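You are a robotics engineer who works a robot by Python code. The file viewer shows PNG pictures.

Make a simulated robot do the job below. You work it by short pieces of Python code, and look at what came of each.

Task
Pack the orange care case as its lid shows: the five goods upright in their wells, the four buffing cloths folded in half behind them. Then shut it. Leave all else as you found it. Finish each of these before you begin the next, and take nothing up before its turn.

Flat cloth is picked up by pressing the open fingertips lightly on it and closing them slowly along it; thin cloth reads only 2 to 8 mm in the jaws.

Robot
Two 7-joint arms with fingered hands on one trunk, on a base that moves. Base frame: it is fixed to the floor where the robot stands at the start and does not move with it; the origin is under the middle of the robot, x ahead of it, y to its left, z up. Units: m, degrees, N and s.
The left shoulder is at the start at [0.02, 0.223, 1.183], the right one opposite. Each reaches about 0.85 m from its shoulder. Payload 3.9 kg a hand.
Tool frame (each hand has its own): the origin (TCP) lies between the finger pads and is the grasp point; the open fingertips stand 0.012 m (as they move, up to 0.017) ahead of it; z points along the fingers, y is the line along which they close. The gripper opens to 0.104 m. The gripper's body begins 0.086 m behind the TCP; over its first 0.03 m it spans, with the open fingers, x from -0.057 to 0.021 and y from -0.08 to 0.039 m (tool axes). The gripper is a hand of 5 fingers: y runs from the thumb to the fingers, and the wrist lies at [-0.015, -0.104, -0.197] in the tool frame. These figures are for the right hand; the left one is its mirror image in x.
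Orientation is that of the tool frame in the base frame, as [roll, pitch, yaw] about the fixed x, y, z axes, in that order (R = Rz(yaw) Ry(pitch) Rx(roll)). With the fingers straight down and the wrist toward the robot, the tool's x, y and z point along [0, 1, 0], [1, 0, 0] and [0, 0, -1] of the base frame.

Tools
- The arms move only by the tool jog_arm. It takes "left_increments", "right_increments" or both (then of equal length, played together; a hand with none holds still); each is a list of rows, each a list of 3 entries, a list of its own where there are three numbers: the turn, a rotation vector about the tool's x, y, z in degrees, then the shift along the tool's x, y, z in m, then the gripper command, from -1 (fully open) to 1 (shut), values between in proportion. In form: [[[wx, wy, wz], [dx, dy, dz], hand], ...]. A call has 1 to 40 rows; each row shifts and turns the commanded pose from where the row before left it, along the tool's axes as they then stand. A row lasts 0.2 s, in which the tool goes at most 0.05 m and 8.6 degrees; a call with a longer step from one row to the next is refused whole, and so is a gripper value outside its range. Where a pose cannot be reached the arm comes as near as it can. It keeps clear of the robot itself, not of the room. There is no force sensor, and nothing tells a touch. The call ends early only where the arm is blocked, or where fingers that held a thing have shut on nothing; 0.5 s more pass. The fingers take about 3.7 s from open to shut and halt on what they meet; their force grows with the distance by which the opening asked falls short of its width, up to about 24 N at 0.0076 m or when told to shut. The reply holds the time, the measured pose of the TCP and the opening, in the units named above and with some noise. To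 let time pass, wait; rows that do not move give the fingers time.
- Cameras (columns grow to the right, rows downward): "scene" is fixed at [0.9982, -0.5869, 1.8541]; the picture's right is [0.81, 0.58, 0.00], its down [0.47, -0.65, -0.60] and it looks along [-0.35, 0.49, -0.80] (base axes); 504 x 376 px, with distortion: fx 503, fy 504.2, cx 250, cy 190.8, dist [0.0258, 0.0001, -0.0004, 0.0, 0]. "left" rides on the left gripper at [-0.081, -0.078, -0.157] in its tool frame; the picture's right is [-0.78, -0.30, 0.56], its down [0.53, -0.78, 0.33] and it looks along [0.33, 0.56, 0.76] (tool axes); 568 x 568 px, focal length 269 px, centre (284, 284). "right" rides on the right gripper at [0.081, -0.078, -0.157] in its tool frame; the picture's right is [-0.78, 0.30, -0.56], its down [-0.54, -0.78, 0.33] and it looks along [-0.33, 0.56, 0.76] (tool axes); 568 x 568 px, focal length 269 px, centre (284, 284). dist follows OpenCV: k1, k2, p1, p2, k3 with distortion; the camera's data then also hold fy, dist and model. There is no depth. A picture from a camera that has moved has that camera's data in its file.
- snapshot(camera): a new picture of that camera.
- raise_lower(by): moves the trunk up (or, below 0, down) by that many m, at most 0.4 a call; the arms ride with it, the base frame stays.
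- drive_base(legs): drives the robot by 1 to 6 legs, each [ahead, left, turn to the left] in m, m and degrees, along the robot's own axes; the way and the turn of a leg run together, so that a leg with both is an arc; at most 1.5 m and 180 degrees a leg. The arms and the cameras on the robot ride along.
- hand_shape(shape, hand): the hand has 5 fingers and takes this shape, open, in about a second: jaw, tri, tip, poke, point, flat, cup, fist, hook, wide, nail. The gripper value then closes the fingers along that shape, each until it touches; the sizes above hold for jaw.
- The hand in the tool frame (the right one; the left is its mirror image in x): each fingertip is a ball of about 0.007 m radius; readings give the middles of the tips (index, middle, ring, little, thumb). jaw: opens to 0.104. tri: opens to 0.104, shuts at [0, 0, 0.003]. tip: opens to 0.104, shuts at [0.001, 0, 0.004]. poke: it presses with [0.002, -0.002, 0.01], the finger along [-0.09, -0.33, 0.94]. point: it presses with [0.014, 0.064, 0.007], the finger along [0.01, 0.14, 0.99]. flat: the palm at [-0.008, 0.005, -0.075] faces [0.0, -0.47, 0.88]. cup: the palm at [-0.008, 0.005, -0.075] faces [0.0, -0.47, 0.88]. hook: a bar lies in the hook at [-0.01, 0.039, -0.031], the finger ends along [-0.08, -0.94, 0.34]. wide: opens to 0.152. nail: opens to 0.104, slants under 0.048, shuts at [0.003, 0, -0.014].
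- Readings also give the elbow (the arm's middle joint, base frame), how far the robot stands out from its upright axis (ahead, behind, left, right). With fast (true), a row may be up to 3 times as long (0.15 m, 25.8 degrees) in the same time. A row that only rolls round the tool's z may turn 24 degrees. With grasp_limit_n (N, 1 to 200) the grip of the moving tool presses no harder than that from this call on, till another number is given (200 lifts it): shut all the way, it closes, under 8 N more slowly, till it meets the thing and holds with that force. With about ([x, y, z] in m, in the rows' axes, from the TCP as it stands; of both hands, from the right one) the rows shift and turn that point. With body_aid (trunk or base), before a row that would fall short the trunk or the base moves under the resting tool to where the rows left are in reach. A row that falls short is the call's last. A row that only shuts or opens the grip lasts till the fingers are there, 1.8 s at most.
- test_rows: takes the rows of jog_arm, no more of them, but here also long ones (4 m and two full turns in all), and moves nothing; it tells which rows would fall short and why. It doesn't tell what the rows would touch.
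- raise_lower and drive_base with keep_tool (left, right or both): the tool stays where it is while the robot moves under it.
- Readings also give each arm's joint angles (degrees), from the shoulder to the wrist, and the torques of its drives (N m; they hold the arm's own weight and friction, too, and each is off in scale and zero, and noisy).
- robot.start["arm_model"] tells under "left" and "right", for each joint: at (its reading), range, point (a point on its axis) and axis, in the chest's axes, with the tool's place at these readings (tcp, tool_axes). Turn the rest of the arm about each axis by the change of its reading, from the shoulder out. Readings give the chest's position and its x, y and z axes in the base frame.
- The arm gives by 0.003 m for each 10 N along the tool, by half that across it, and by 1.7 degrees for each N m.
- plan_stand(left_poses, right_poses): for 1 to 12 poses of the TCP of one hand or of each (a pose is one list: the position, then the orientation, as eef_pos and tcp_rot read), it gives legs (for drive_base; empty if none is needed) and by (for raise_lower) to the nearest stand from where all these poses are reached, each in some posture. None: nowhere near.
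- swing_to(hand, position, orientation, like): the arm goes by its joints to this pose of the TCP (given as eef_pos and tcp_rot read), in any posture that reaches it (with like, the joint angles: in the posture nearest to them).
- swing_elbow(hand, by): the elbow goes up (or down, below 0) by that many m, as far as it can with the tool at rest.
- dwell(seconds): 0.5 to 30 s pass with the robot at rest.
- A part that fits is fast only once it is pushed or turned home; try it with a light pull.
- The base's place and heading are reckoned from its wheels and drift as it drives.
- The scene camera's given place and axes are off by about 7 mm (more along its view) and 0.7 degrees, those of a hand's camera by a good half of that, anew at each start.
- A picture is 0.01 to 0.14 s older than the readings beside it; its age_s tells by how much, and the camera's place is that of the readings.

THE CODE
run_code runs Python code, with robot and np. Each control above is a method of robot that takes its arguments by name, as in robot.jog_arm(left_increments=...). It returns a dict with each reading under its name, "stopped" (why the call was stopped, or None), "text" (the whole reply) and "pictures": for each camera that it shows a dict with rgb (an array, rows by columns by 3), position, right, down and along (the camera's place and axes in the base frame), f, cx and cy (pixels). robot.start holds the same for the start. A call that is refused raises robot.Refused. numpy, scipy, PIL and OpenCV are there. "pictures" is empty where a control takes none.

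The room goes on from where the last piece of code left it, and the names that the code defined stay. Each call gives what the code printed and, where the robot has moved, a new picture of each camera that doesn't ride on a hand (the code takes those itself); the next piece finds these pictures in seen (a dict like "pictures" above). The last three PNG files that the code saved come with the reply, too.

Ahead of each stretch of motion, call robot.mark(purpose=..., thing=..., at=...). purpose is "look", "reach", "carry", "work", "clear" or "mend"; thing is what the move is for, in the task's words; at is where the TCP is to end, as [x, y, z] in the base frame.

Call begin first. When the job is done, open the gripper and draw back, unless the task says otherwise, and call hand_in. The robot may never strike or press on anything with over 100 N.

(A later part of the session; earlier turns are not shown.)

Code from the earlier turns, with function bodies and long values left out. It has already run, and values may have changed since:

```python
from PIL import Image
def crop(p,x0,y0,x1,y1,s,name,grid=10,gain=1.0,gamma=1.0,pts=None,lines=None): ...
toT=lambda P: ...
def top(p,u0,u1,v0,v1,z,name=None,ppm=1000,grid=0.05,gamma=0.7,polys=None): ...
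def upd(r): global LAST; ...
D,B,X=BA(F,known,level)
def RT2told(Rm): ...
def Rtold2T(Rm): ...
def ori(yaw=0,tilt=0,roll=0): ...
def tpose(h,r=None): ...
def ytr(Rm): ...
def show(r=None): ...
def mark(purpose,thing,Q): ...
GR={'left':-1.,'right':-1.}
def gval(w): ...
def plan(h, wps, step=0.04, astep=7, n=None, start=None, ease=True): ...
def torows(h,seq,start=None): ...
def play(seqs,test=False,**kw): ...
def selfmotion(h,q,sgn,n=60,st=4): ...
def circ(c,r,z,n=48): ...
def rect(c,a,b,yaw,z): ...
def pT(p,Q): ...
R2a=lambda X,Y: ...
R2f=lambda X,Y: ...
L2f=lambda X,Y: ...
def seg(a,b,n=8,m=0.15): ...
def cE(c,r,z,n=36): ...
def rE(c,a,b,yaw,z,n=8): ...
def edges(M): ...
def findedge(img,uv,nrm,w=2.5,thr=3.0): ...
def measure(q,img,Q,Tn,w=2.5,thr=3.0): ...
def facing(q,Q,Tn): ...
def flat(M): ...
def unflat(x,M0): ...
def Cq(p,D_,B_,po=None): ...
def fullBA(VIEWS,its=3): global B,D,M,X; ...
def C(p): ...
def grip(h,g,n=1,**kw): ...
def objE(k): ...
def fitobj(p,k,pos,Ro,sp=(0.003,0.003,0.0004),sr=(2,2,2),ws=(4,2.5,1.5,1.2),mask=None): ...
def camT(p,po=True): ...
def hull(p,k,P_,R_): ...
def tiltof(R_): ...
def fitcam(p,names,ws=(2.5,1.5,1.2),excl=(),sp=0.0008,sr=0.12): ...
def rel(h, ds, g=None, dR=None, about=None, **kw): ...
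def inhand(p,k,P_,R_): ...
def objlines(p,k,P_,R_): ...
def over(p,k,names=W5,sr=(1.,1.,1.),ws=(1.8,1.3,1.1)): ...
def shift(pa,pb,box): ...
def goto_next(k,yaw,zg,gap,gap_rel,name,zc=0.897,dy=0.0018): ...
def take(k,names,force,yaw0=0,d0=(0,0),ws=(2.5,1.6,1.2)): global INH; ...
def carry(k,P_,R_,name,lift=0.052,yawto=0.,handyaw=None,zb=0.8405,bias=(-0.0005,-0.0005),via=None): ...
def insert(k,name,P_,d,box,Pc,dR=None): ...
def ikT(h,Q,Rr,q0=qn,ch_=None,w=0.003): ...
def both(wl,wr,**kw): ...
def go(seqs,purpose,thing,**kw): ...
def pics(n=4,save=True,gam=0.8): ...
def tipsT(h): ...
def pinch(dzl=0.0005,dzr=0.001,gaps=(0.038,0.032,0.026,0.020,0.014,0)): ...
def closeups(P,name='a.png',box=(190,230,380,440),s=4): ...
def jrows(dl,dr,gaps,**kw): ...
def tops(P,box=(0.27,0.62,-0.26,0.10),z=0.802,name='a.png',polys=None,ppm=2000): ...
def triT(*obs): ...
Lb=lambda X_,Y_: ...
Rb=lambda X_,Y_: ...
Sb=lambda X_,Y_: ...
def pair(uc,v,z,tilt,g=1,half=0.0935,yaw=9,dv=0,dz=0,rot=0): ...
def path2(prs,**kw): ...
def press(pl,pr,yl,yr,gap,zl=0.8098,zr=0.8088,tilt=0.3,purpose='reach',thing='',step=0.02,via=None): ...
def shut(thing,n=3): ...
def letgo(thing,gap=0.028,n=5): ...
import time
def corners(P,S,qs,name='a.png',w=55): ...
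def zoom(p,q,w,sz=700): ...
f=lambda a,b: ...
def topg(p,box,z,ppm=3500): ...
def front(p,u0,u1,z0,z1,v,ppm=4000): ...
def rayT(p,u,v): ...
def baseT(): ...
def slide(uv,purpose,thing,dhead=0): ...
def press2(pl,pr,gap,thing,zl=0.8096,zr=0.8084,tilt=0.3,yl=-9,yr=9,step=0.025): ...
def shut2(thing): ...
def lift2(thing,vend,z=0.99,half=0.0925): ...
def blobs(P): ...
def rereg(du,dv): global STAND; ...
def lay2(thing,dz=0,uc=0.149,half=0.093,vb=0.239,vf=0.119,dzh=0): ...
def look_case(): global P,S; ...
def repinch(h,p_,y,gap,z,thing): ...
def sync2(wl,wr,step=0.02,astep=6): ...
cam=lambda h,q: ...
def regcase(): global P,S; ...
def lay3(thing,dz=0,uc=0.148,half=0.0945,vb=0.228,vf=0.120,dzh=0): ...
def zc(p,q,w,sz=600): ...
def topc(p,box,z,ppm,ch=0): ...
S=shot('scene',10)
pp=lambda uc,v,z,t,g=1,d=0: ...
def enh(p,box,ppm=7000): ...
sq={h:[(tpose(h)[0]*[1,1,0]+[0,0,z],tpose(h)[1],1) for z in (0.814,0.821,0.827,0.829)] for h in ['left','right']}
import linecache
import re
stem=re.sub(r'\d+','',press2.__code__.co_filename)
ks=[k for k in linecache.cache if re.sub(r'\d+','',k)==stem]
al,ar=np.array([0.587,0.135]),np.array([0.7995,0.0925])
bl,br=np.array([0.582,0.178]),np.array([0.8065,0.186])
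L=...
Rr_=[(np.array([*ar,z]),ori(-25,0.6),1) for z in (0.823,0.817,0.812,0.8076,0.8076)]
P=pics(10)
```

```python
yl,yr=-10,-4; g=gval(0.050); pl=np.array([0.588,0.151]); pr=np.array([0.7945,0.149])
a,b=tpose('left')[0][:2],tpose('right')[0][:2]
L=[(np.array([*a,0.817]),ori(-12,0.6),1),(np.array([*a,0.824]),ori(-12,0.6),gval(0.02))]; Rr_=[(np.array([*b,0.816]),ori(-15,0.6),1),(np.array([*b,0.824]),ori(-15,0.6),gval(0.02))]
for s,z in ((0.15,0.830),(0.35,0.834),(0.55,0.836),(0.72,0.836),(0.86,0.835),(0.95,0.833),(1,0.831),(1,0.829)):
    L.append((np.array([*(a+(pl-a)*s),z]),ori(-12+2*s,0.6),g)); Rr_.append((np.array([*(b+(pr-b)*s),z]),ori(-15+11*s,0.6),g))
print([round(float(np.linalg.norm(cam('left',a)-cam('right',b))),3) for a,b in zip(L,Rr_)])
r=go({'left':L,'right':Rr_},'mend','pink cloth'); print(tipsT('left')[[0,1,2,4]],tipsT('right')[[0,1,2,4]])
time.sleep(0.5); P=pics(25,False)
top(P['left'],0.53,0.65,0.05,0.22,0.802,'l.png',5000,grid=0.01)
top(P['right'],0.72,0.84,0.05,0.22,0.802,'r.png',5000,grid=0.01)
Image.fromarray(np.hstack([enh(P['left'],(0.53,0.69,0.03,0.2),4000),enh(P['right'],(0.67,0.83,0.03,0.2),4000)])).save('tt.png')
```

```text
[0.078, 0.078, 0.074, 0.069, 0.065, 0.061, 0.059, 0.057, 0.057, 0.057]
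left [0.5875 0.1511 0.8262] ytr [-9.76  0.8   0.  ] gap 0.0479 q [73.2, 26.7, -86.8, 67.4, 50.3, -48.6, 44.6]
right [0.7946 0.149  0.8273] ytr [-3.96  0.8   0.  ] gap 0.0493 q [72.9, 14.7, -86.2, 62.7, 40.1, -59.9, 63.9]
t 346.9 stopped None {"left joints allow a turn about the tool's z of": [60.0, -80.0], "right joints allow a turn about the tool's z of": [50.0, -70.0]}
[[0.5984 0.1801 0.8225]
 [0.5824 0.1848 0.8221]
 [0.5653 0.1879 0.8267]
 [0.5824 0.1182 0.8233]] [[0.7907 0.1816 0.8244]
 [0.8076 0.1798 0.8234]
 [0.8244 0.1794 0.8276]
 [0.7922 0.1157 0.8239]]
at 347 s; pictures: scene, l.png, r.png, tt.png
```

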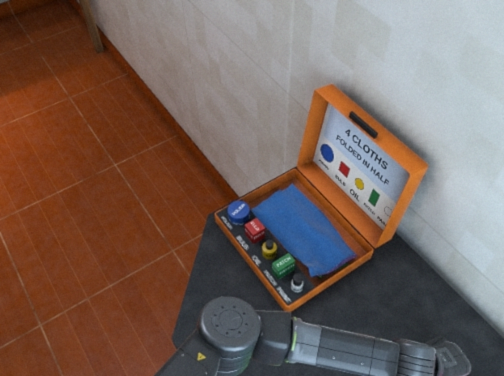

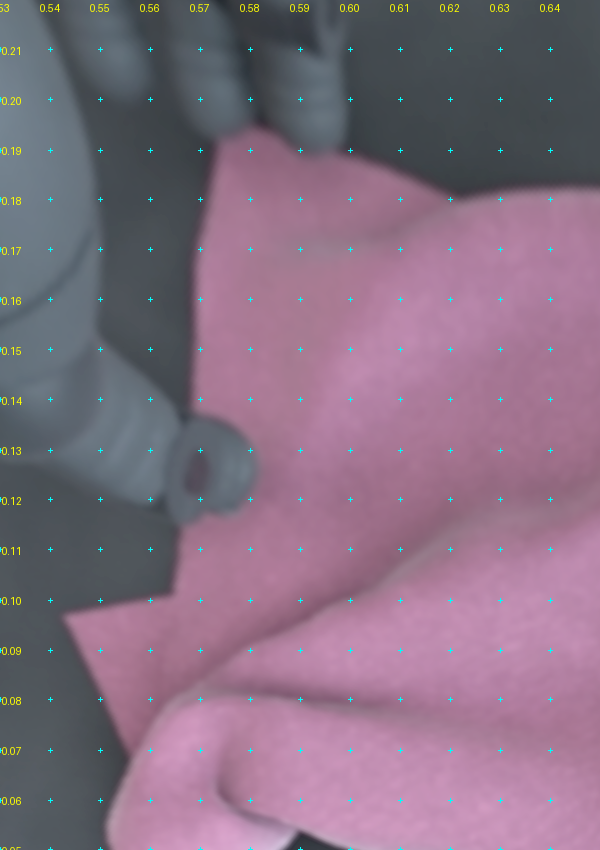

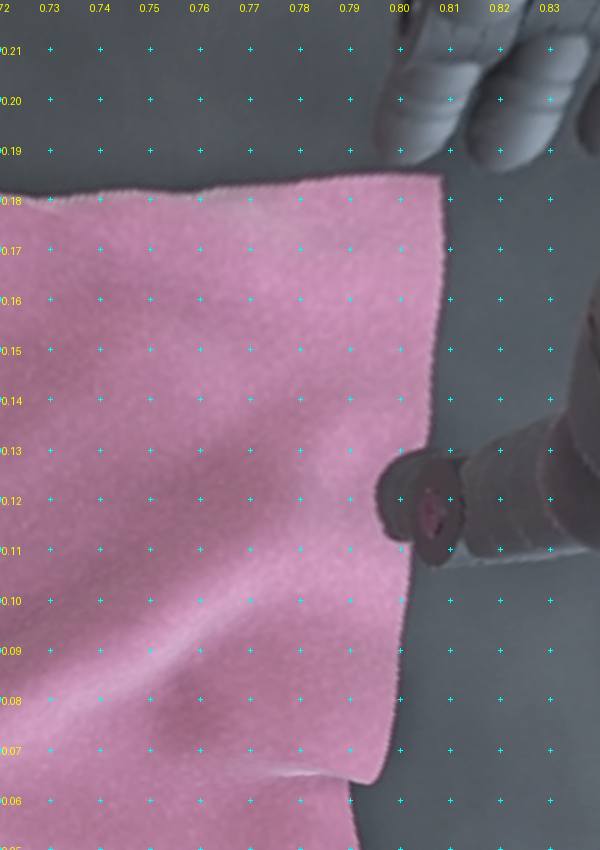

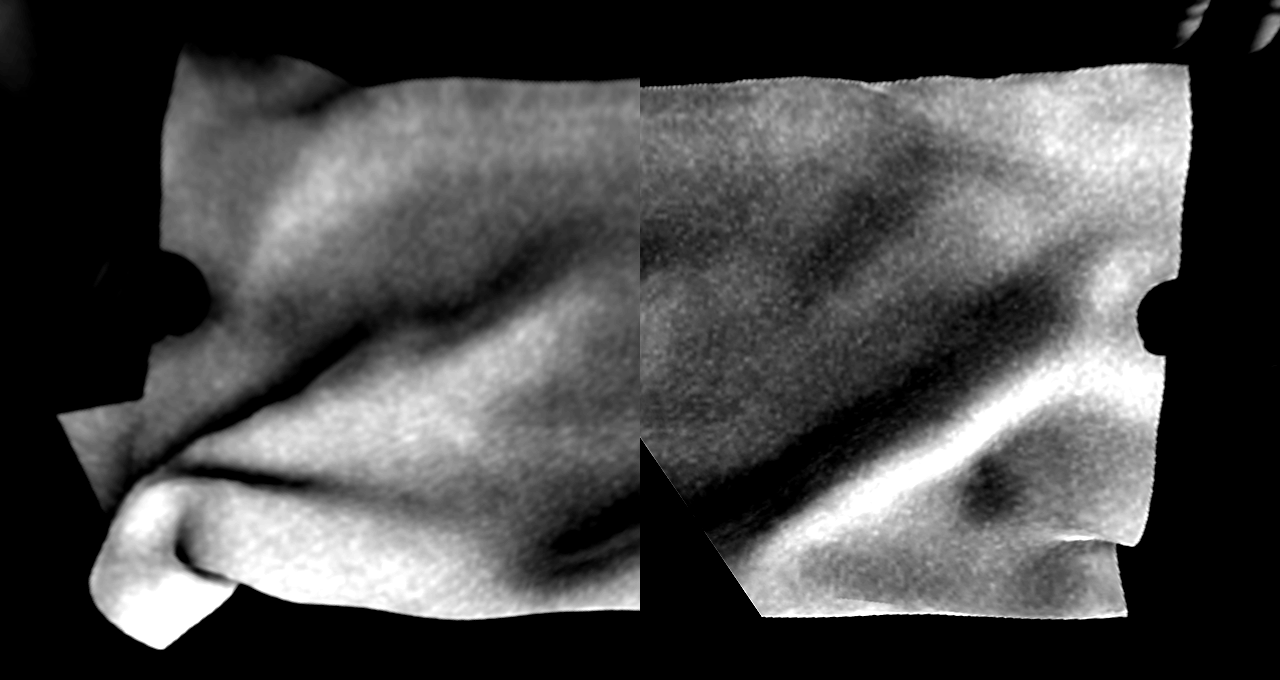

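```python
pl=np.array([0.588,0.1525]); pr=np.array([0.7945,0.1455])
sq={'left':[(np.array([*pl,z]),ori(yl,0.4),GR['left']) for z in (0.820,0.814,0.811,0.8086)],'right':[(np.array([*pr,z]),ori(yr,0.6),GR['right']) for z in (0.820,0.814,0.810,0.8074)]}
r=go(sq,'mend','pink cloth'); print(tipsT('left')[[0,1,2,4]],tipsT('right')[[0,1,2,4]])
mark('mend','pink cloth',tpose('right')[0]); rows=[[[0,0,0],[0,0,0],1]]*2
r=upd(robot.jog_arm(left_increments=rows,right_increments=rows)); GR['left']=GR['right']=1.; show()
print(tipsT('left')[[0,1,2,4]],tipsT('right')[[0,1,2,4]])
P=pics(10,False)
crop(P['left'],200,250,400,450,4,'l.png',grid=0,gamma=0.8); crop(P['right'],170,250,370,450,4,'r.png',grid=0,gamma=0.8)
```

```text
left [0.5881 0.1531 0.8117] ytr [-10.26   0.5    0.2 ] gap 0.05 q [72.0, 25.3, -86.8, 64.2, 50.7, -46.8, 42.6]
right [0.7939 0.1459 0.8107] ytr [-3.86  0.7   0.1 ] gap 0.0493 q [71.3, 14.0, -86.3, 61.1, 38.9, -58.4, 64.2]
t 348.1 stopped None {"left joints allow a turn about the tool's z of": [60.0, -80.0], "right joints allow a turn about the tool's z of": [50.0, -70.0]}
[[0.5994 0.1834 0.8076]
 [0.5832 0.1869 0.8074]
 [0.5662 0.1901 0.8121]
 [0.5826 0.1203 0.809 ]] [[0.79   0.1785 0.8078]
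 [0.8069 0.1767 0.8068]
 [0.8236 0.1763 0.8108]
 [0.7915 0.1126 0.8074]]
left [0.5892 0.1538 0.8113] ytr [-10.36   0.6    0.2 ] gap 0.0028 q [72.0, 25.1, -86.8, 64.0, 50.7, -46.7, 42.6]
right [0.7934 0.1452 0.8094] ytr [-3.86  0.7   0.1 ] gap 0.0 q [71.2, 14.1, -86.4, 61.3, 38.8, -58.4, 64.5]
t 351.3 stopped None {"left joints allow a turn about the tool's z of": [60.0, -80.0], "right joints allow a turn about the tool's z of": [50.0, -70.0]}
[[0.5974 0.1631 0.809 ]
 [0.5757 0.1568 0.808 ]
 [0.562  0.1625 0.8114]
 [0.5902 0.1518 0.8119]] [[0.7877 0.1405 0.8084]
 [0.8044 0.1396 0.8081]
 [0.8209 0.1437 0.81  ]
 [0.7936 0.1302 0.8067]]
at 351 s; pictures: scene, l.png, r.png
```

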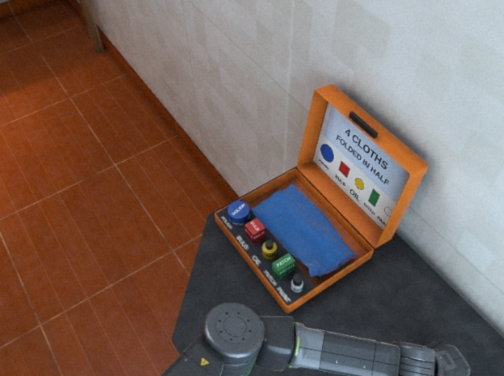

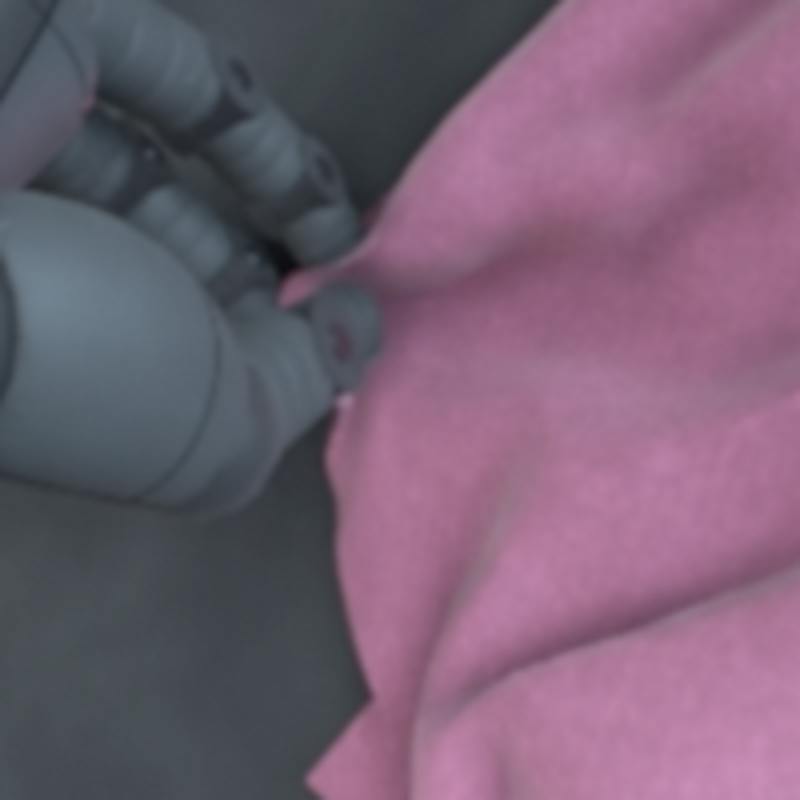

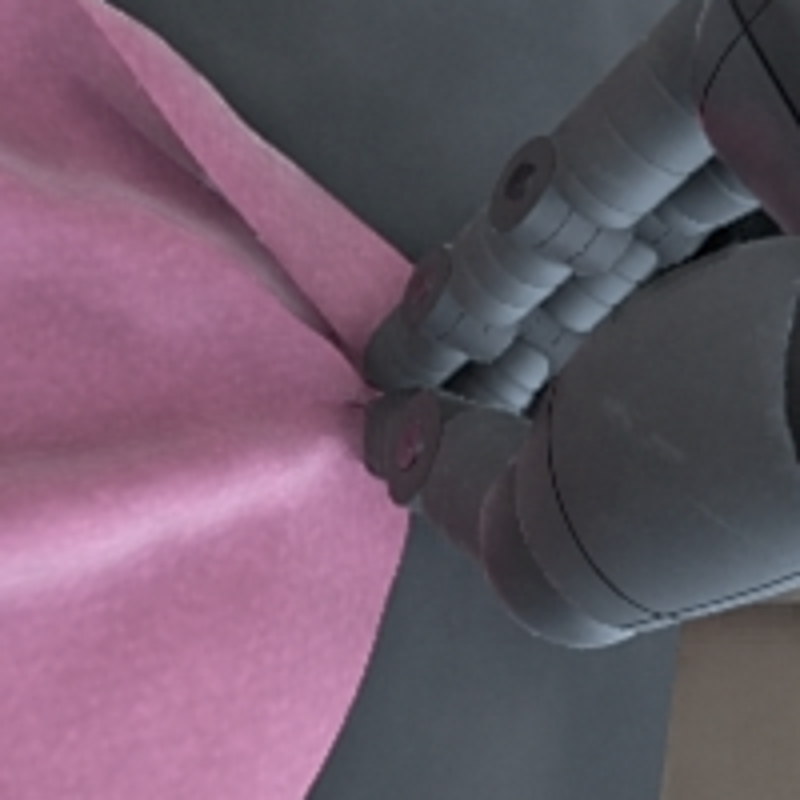

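```python
sq={h:[(tpose(h)[0]*[1,1,0]+[0,0,z],tpose(h)[1],1) for z in (0.814,0.822,0.830,0.834)] for h in ['left','right']}
go(sq,'mend','pink cloth')
time.sleep(0.5); P=pics(10,False)
a=crop(P['left'],200,250,400,450,4,'l.png',grid=0,gamma=0.8); b=crop(P['right'],170,250,370,450,4,'r.png',grid=0,gamma=0.8)
tops(P,(0.50,0.84,0.0,0.24),0.803,'tt.png')
```

```text
left [0.5889 0.1533 0.8315] ytr [-10.26   0.3    0.2 ] gap 0.0007 q [73.6, 26.2, -86.0, 66.6, 51.6, -49.4, 42.5]
right [0.7941 0.1461 0.8324] ytr [-3.96  0.8   0.  ] gap 0.0 q [72.8, 15.3, -85.2, 64.2, 39.6, -61.2, 64.0]
t 352.7 stopped None {"left joints allow a turn about the tool's z of": [60.0, -80.0], "right joints allow a turn about the tool's z of": [60.0, -80.0]}
at 353 s; pictures: scene, l.png, r.png, tt.png
```

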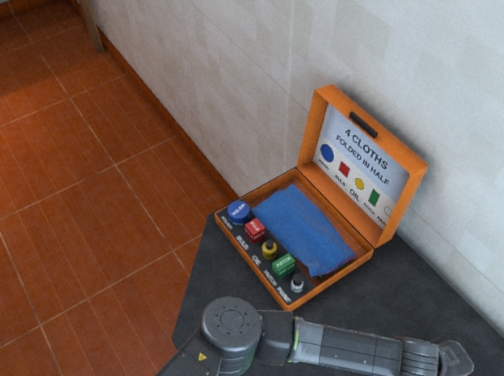

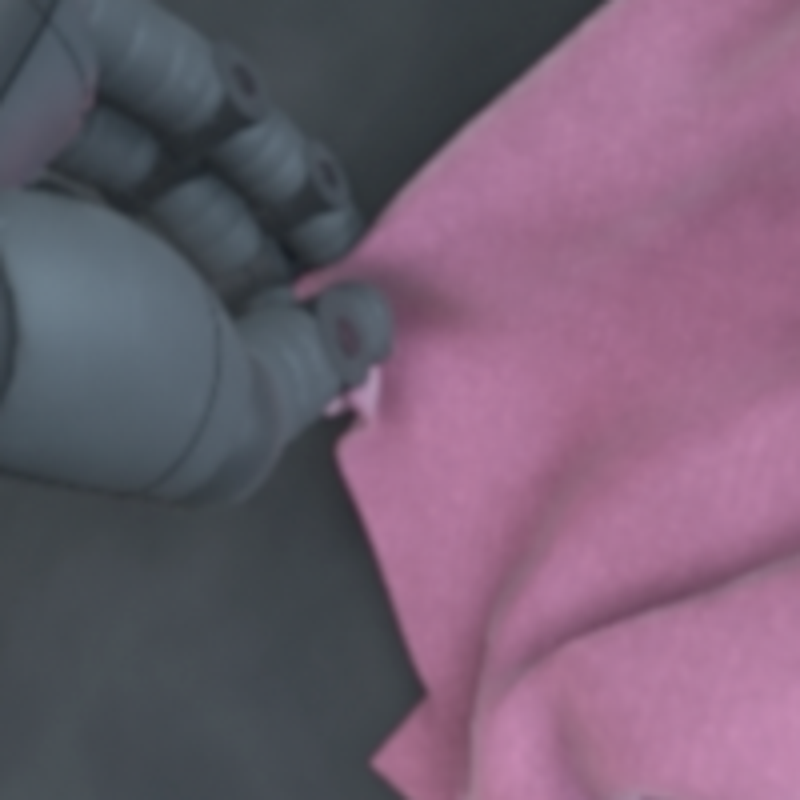

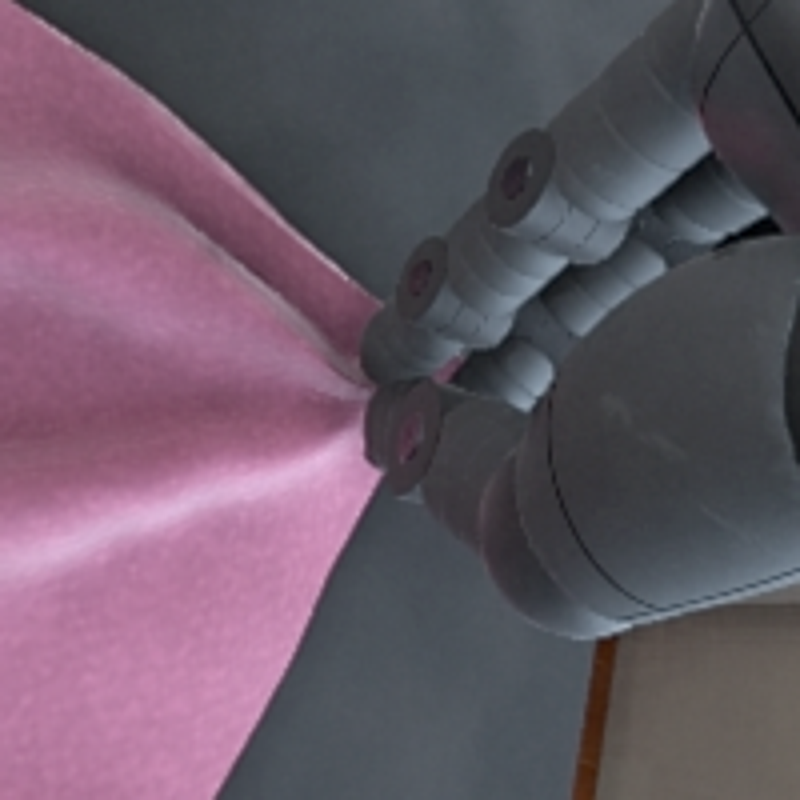

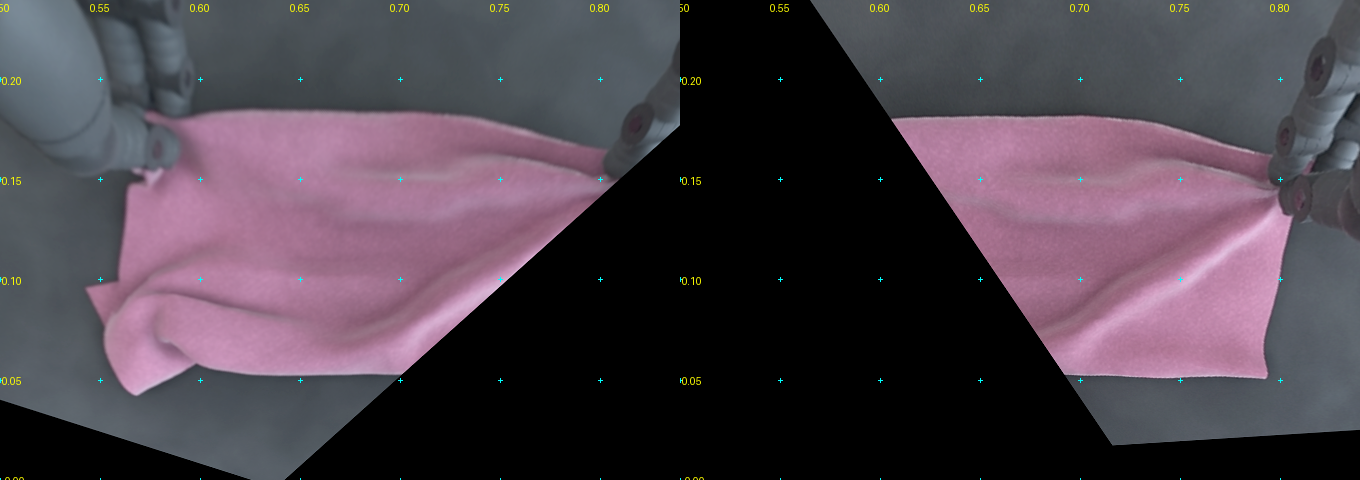

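```python
wl=[([0.589,0.145,0.87],ori(-10,3),1),([0.589,0.135,0.93],ori(-9,9),1),([0.588,0.14,1.0],ori(-8,17),1),([0.587,0.15,1.075],ori(-7,24),1)]
wr=[([0.794,0.140,0.87],ori(-2,3),1),([0.794,0.132,0.93],ori(1,9),1),([0.793,0.139,1.0],ori(4,17),1),([0.793,0.15,1.075],ori(6,24),1)]
sq=sync2(wl,wr,step=0.016)
print(len(sq['left']),[round(float(np.linalg.norm(cam('left',a)-cam('right',b))),3) for a,b in zip(sq['left'],sq['right'])])
go(sq,'carry','pink cloth')
time.sleep(2.0); P=pics(10)
fb=(0.54,0.85,0.79,1.10,0.15)
Image.fromarray(np.hstack([front(P[h],*fb,ppm=2500) for h in ['left','right']])).save('tt.png')
```

```text
18 [0.054, 0.056, 0.057, 0.058, 0.059, 0.061, 0.062, 0.063, 0.065, 0.066, 0.068, 0.069, 0.071, 0.072, 0.073, 0.074, 0.075, 0.076]
left [0.5867 0.1492 1.0749] ytr [-6.96 24.2   0.2 ] gap 0.0007 q [87.4, 38.7, -78.5, 95.8, 37.2, -61.5, 59.6]
right [0.7933 0.1508 1.0752] ytr [ 5.74 23.9   0.  ] gap 0.0 q [88.5, 27.7, -79.7, 91.0, 34.3, -66.2, 64.2]
t 356.8 stopped None {"left joints allow a turn about the tool's z of": [130.0, -140.0], "right joints allow a turn about the tool's z of": [120.0, -120.0]}
at 359 s; pictures: scene, left.png, right.png, tt.png
```

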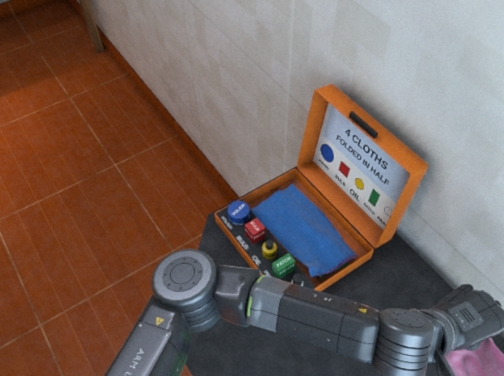

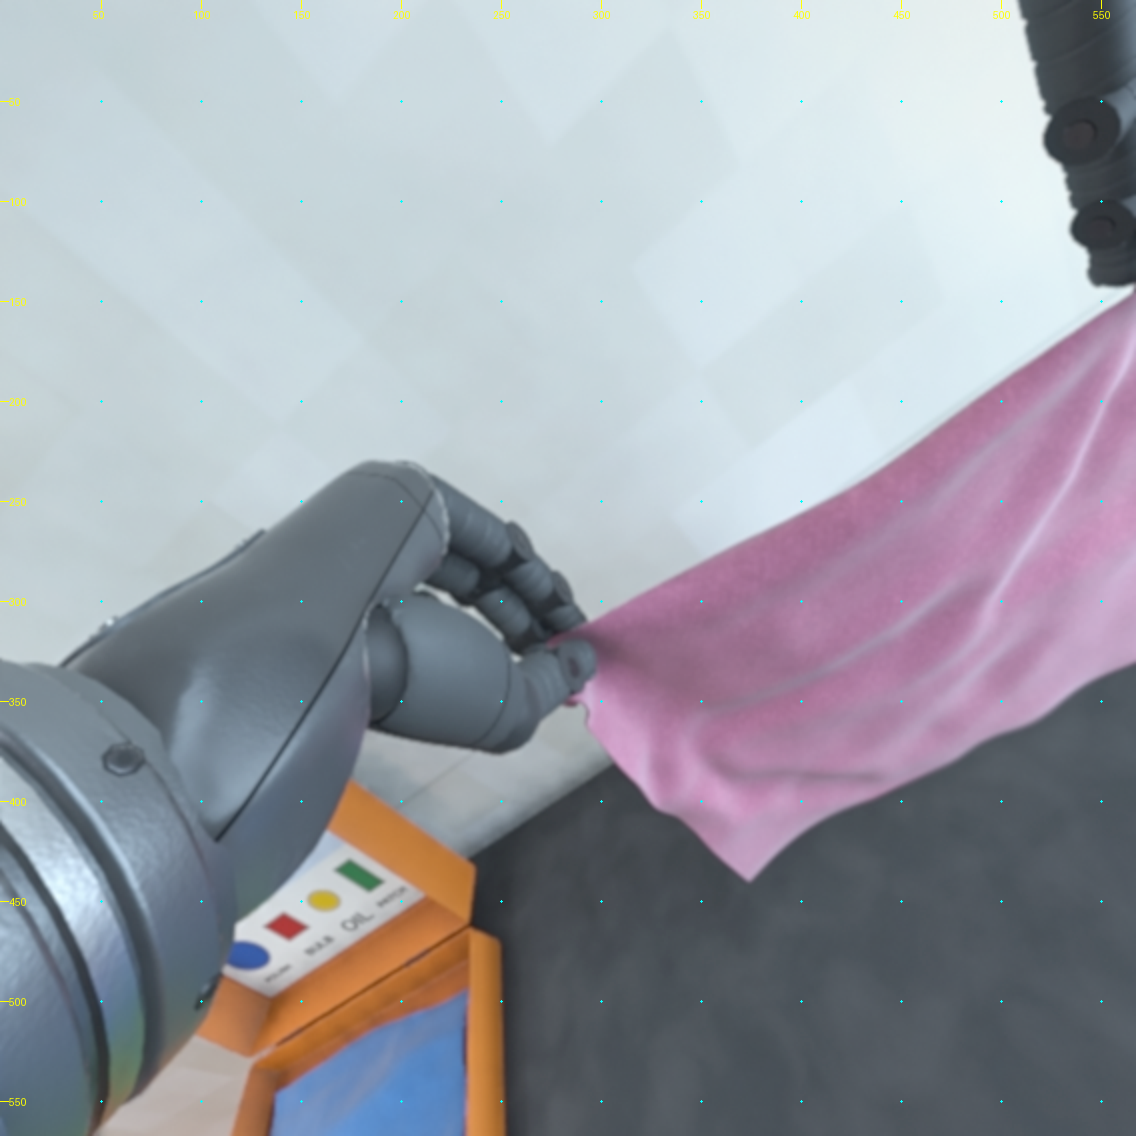

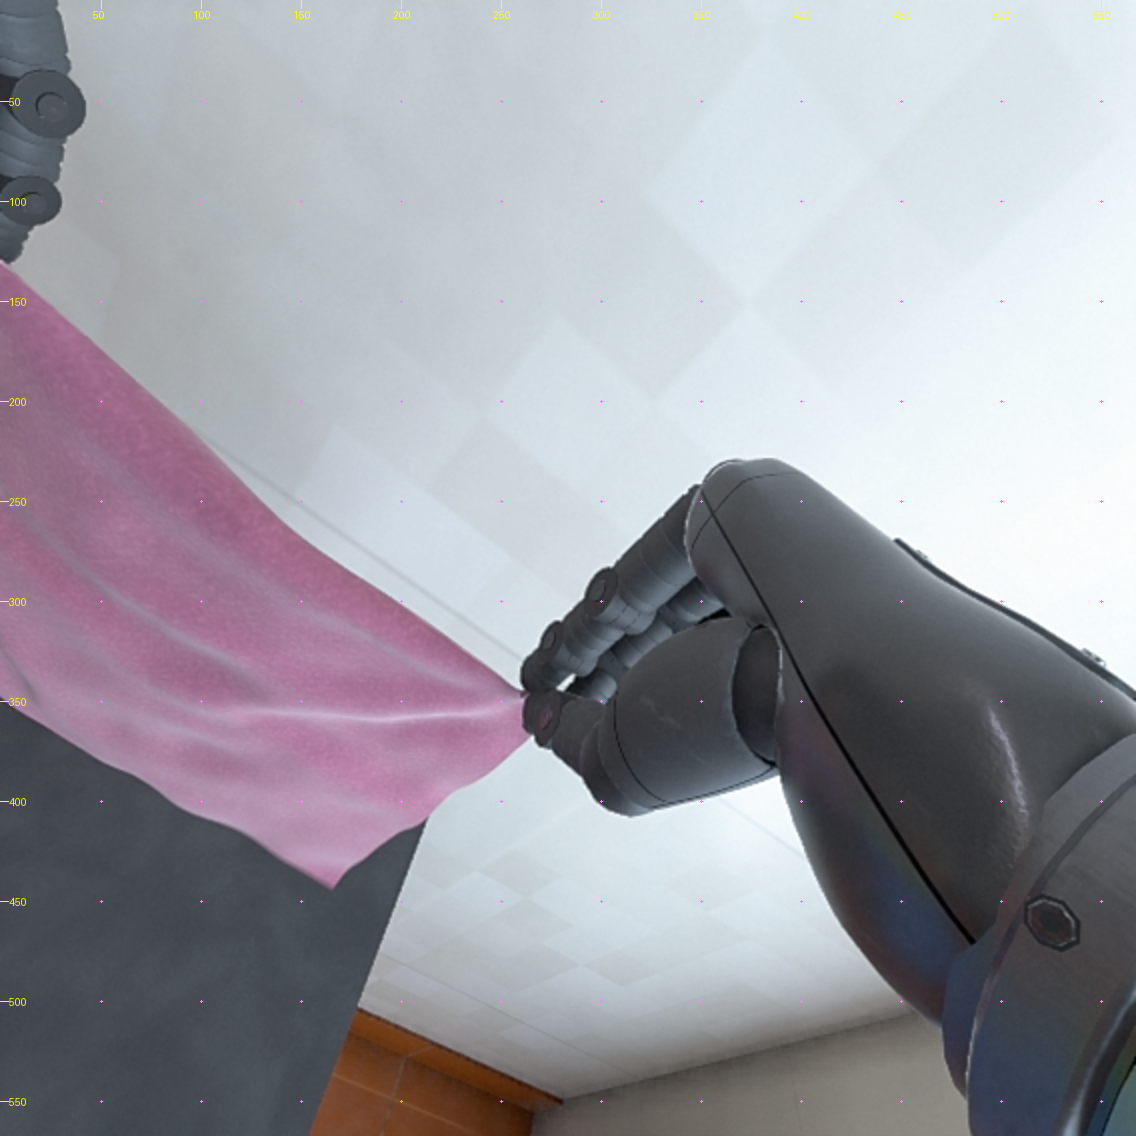

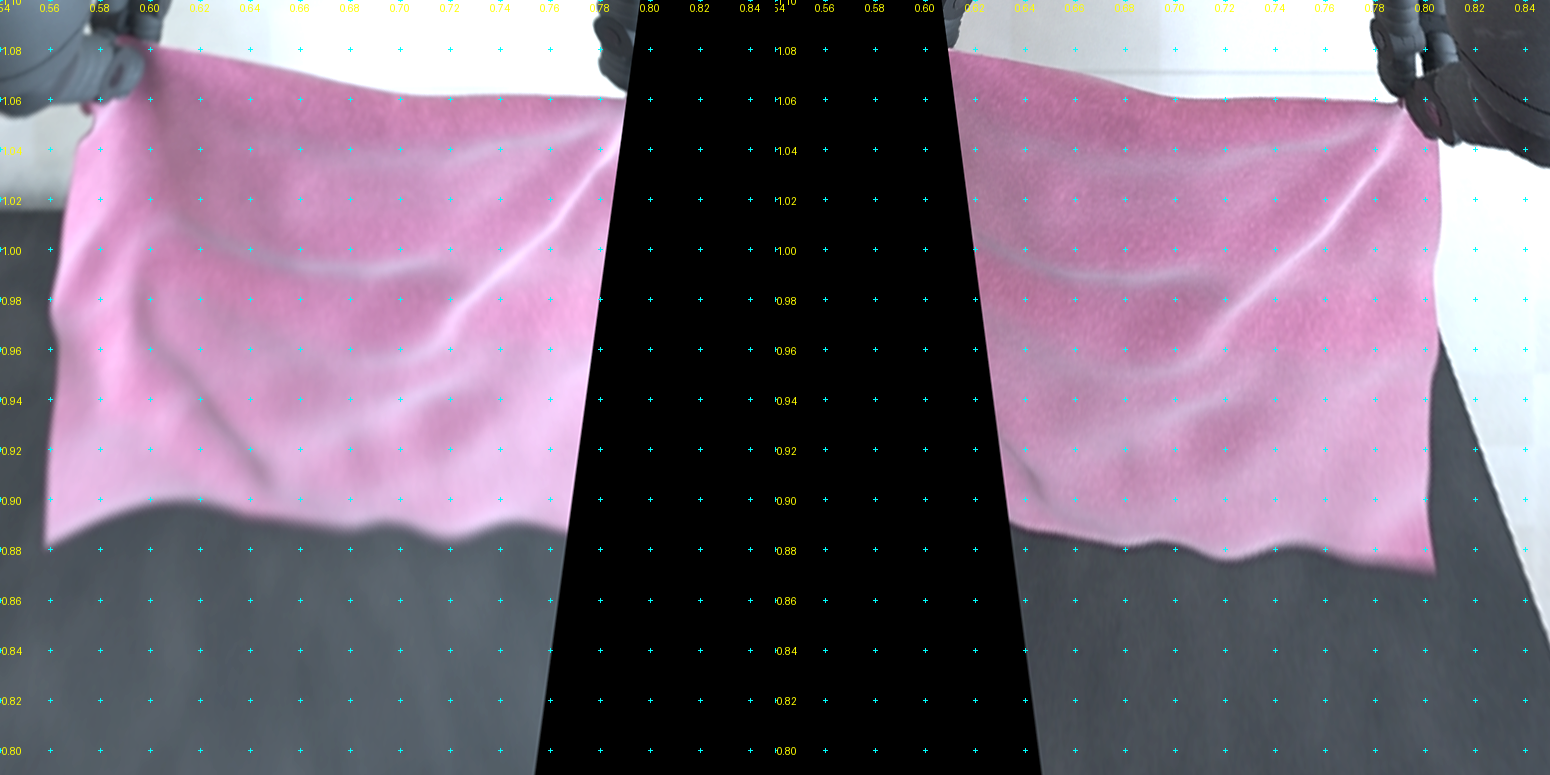

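```python
print(triT((P['left'],518,360),(P['right'],118,412)))
slide((0.168,-0.520),'carry','pink cloth')
time.sleep(1.5)
ds=regcase()
print(tpose('left')[0],tpose('right')[0])
```

```text
(array([0.7518, 0.2169, 0.7444]), [array([2.1, 1.4]), array([ 0.9, -2. ])])
leg [-0.028701311405055, 0.5525885000449361, 0.0]
left [0.0312 0.1266 1.0754] ytr [-6.86 24.2   0.2 ] gap 0.0007 q [87.5, 38.7, -78.4, 95.7, 37.3, -61.4, 59.5]
right [0.2381 0.1272 1.0748] ytr [ 5.84 23.8   0.  ] gap 0.0 q [88.5, 27.8, -79.7, 91.2, 34.3, -66.3, 64.3]
t 363.1 stopped None {}
[ 0.1657 -0.5185] [0.4728, -0.6257, 69.9]
[0.0312 0.1266 1.0754] [0.2381 0.1272 1.0748]
at 364 s; pictures: scene, a.png, tt.png, b.png
```

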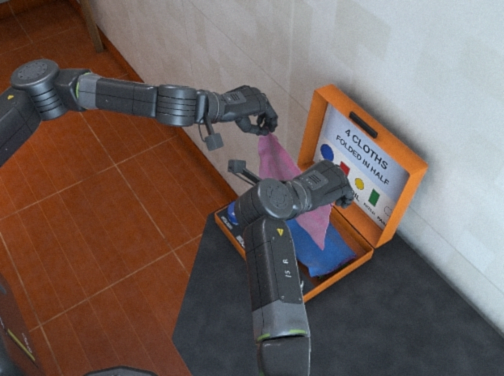

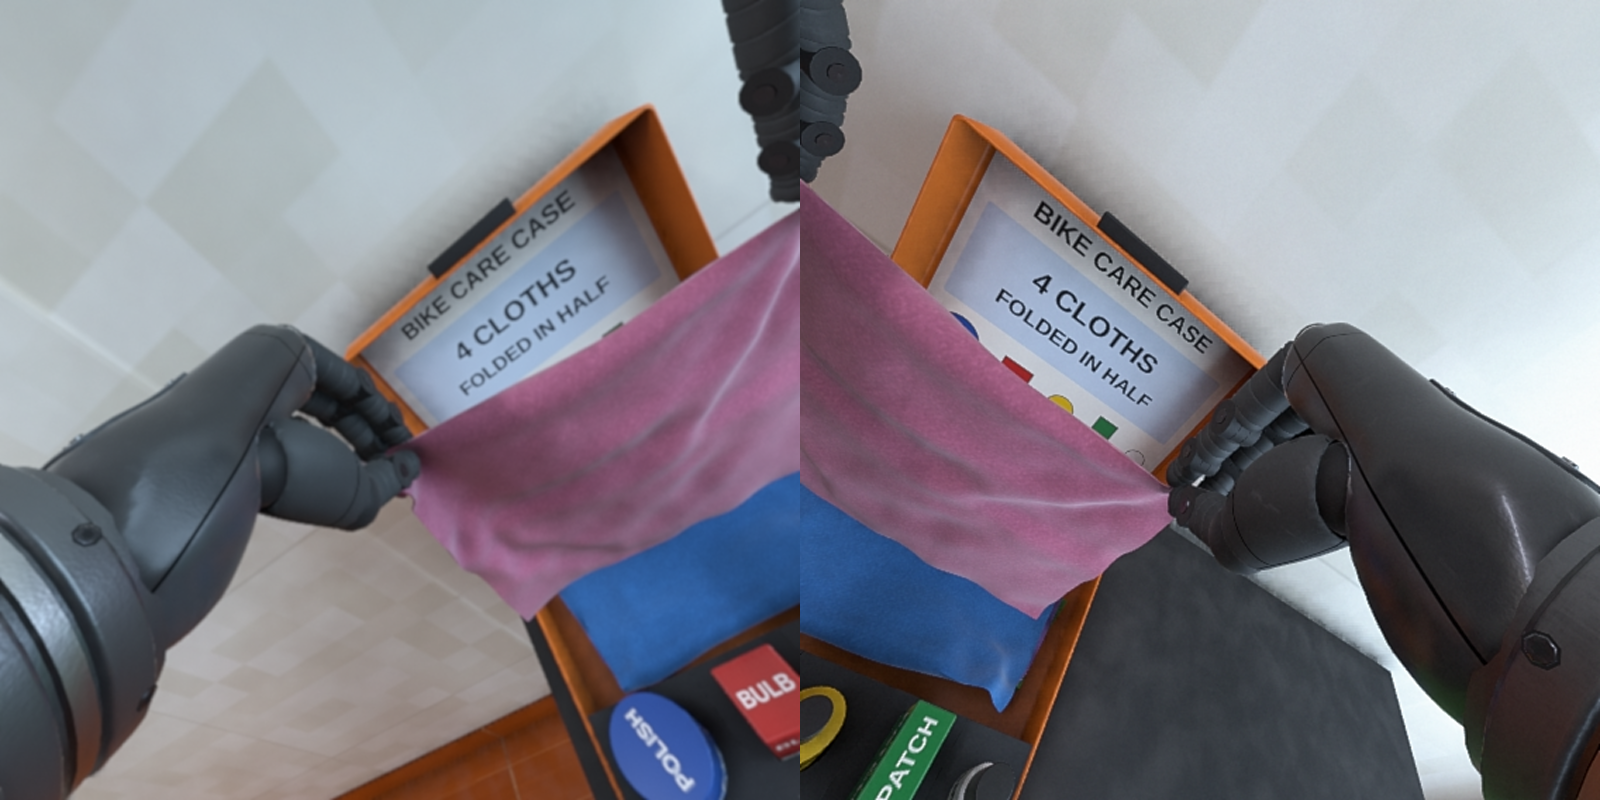

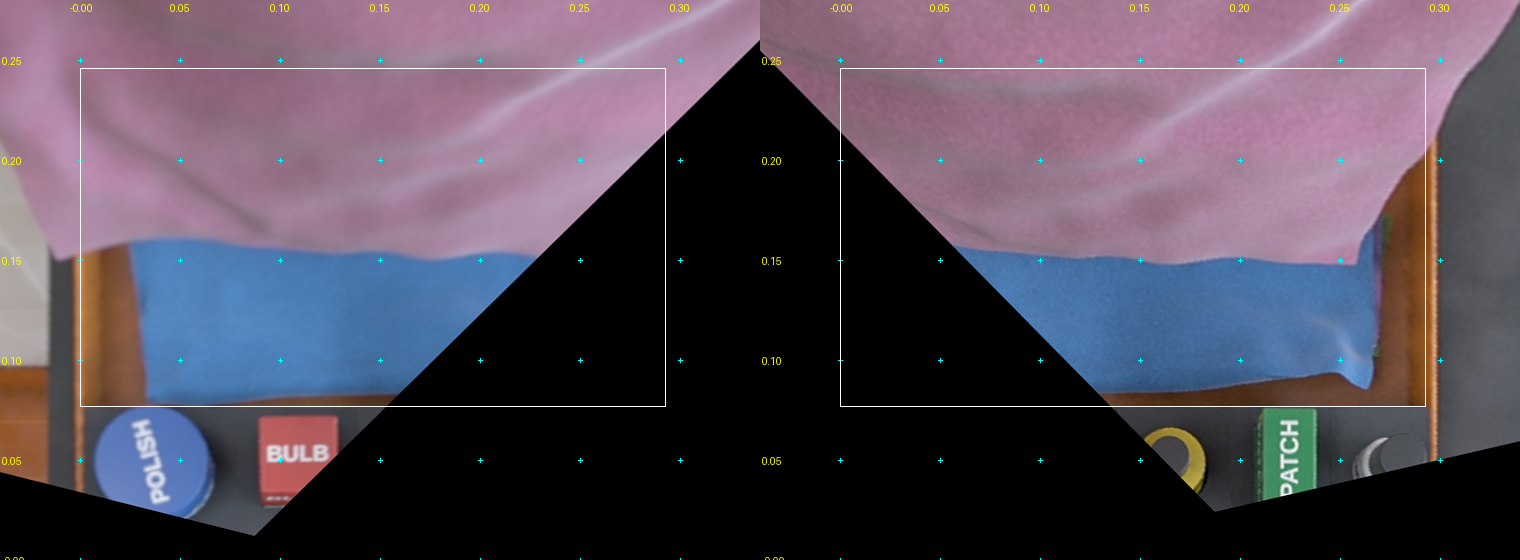

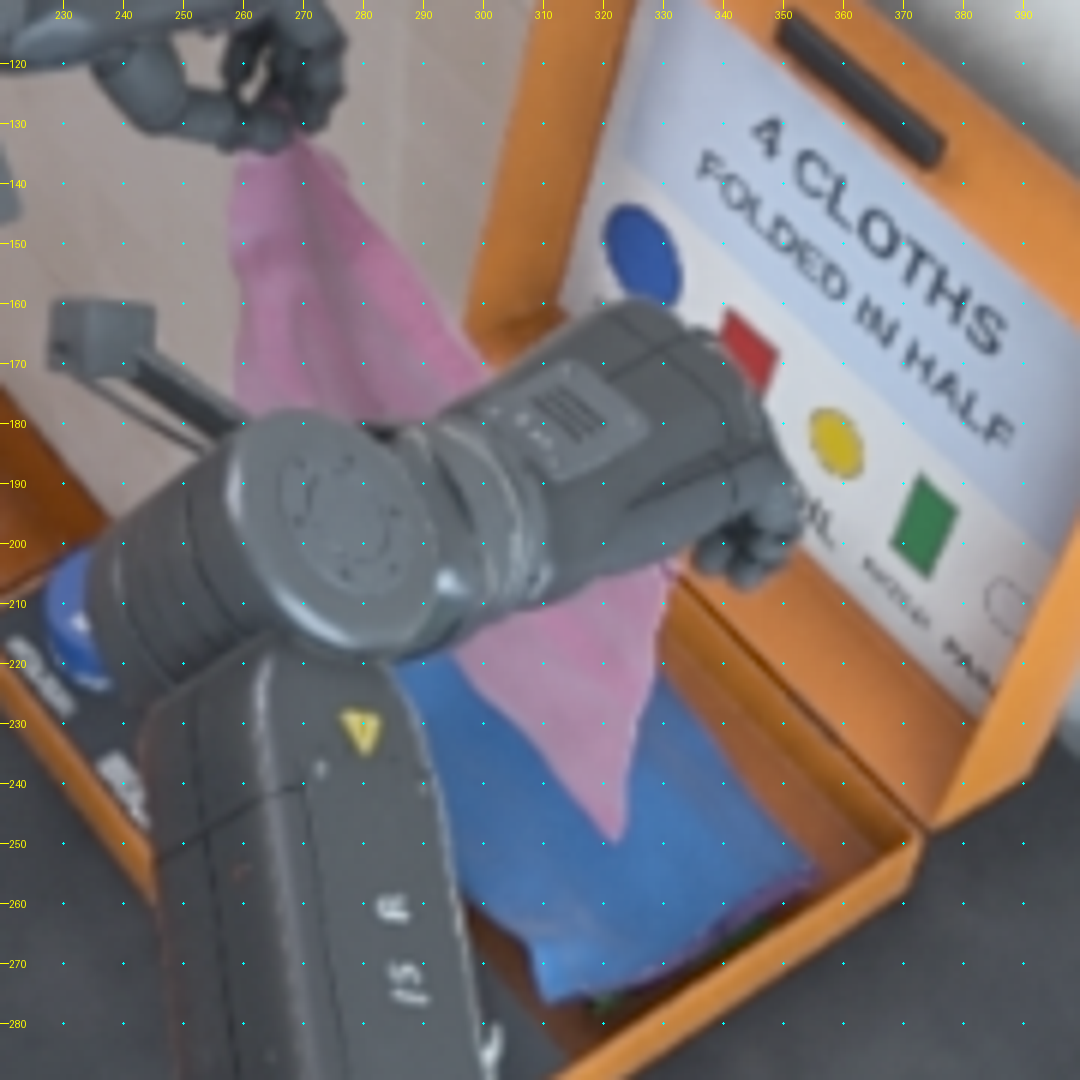

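```python
k=568/800
print('FR',triT((P['right'],236*k-.5,619*k-.5),(S,322.2-.5,250-.5)))
o,d=rayT(P['left'],527*k-.5,620*k-.5)
for z in (0.86,0.87,0.88,0.89): print('FL',(o+d*(z-o[2])/d[2]).round(3))
for h in ['left','right']:
    print(h,{n:pT(P[h],toT(X[n])).round(1) for n in ('lidTL','lidTR')})
print(toT(X['lidTL']),toT(X['lidTR']))
crop(P['left'],230,50,490,280,5,'l.png',grid=10,gamma=0.8); crop(P['right'],90,60,350,290,5,'r.png',grid=10,gamma=0.8)
PL0=dict(P); S0=S
```

```text
FR (array([0.247 , 0.1287, 0.8779]), [array([-0.1,  0.1]), array([ 0.1, -0.1])])
FL [-0.004  0.139  0.86 ]
FL [-0.001  0.134  0.87 ]
FL [0.002 0.129 0.88 ]
FL [0.006 0.124 0.89 ]
left {'lidTL': array([244.1, 259.6]), 'lidTR': array([459.4,  75.7])}
right {'lidTL': array([110.4,  81.2]), 'lidTR': array([334.4, 268.9])}
[0.0003 0.2844 1.0801] [0.2925 0.2842 1.0813]
at 364 s; pictures: l.png, r.png
```

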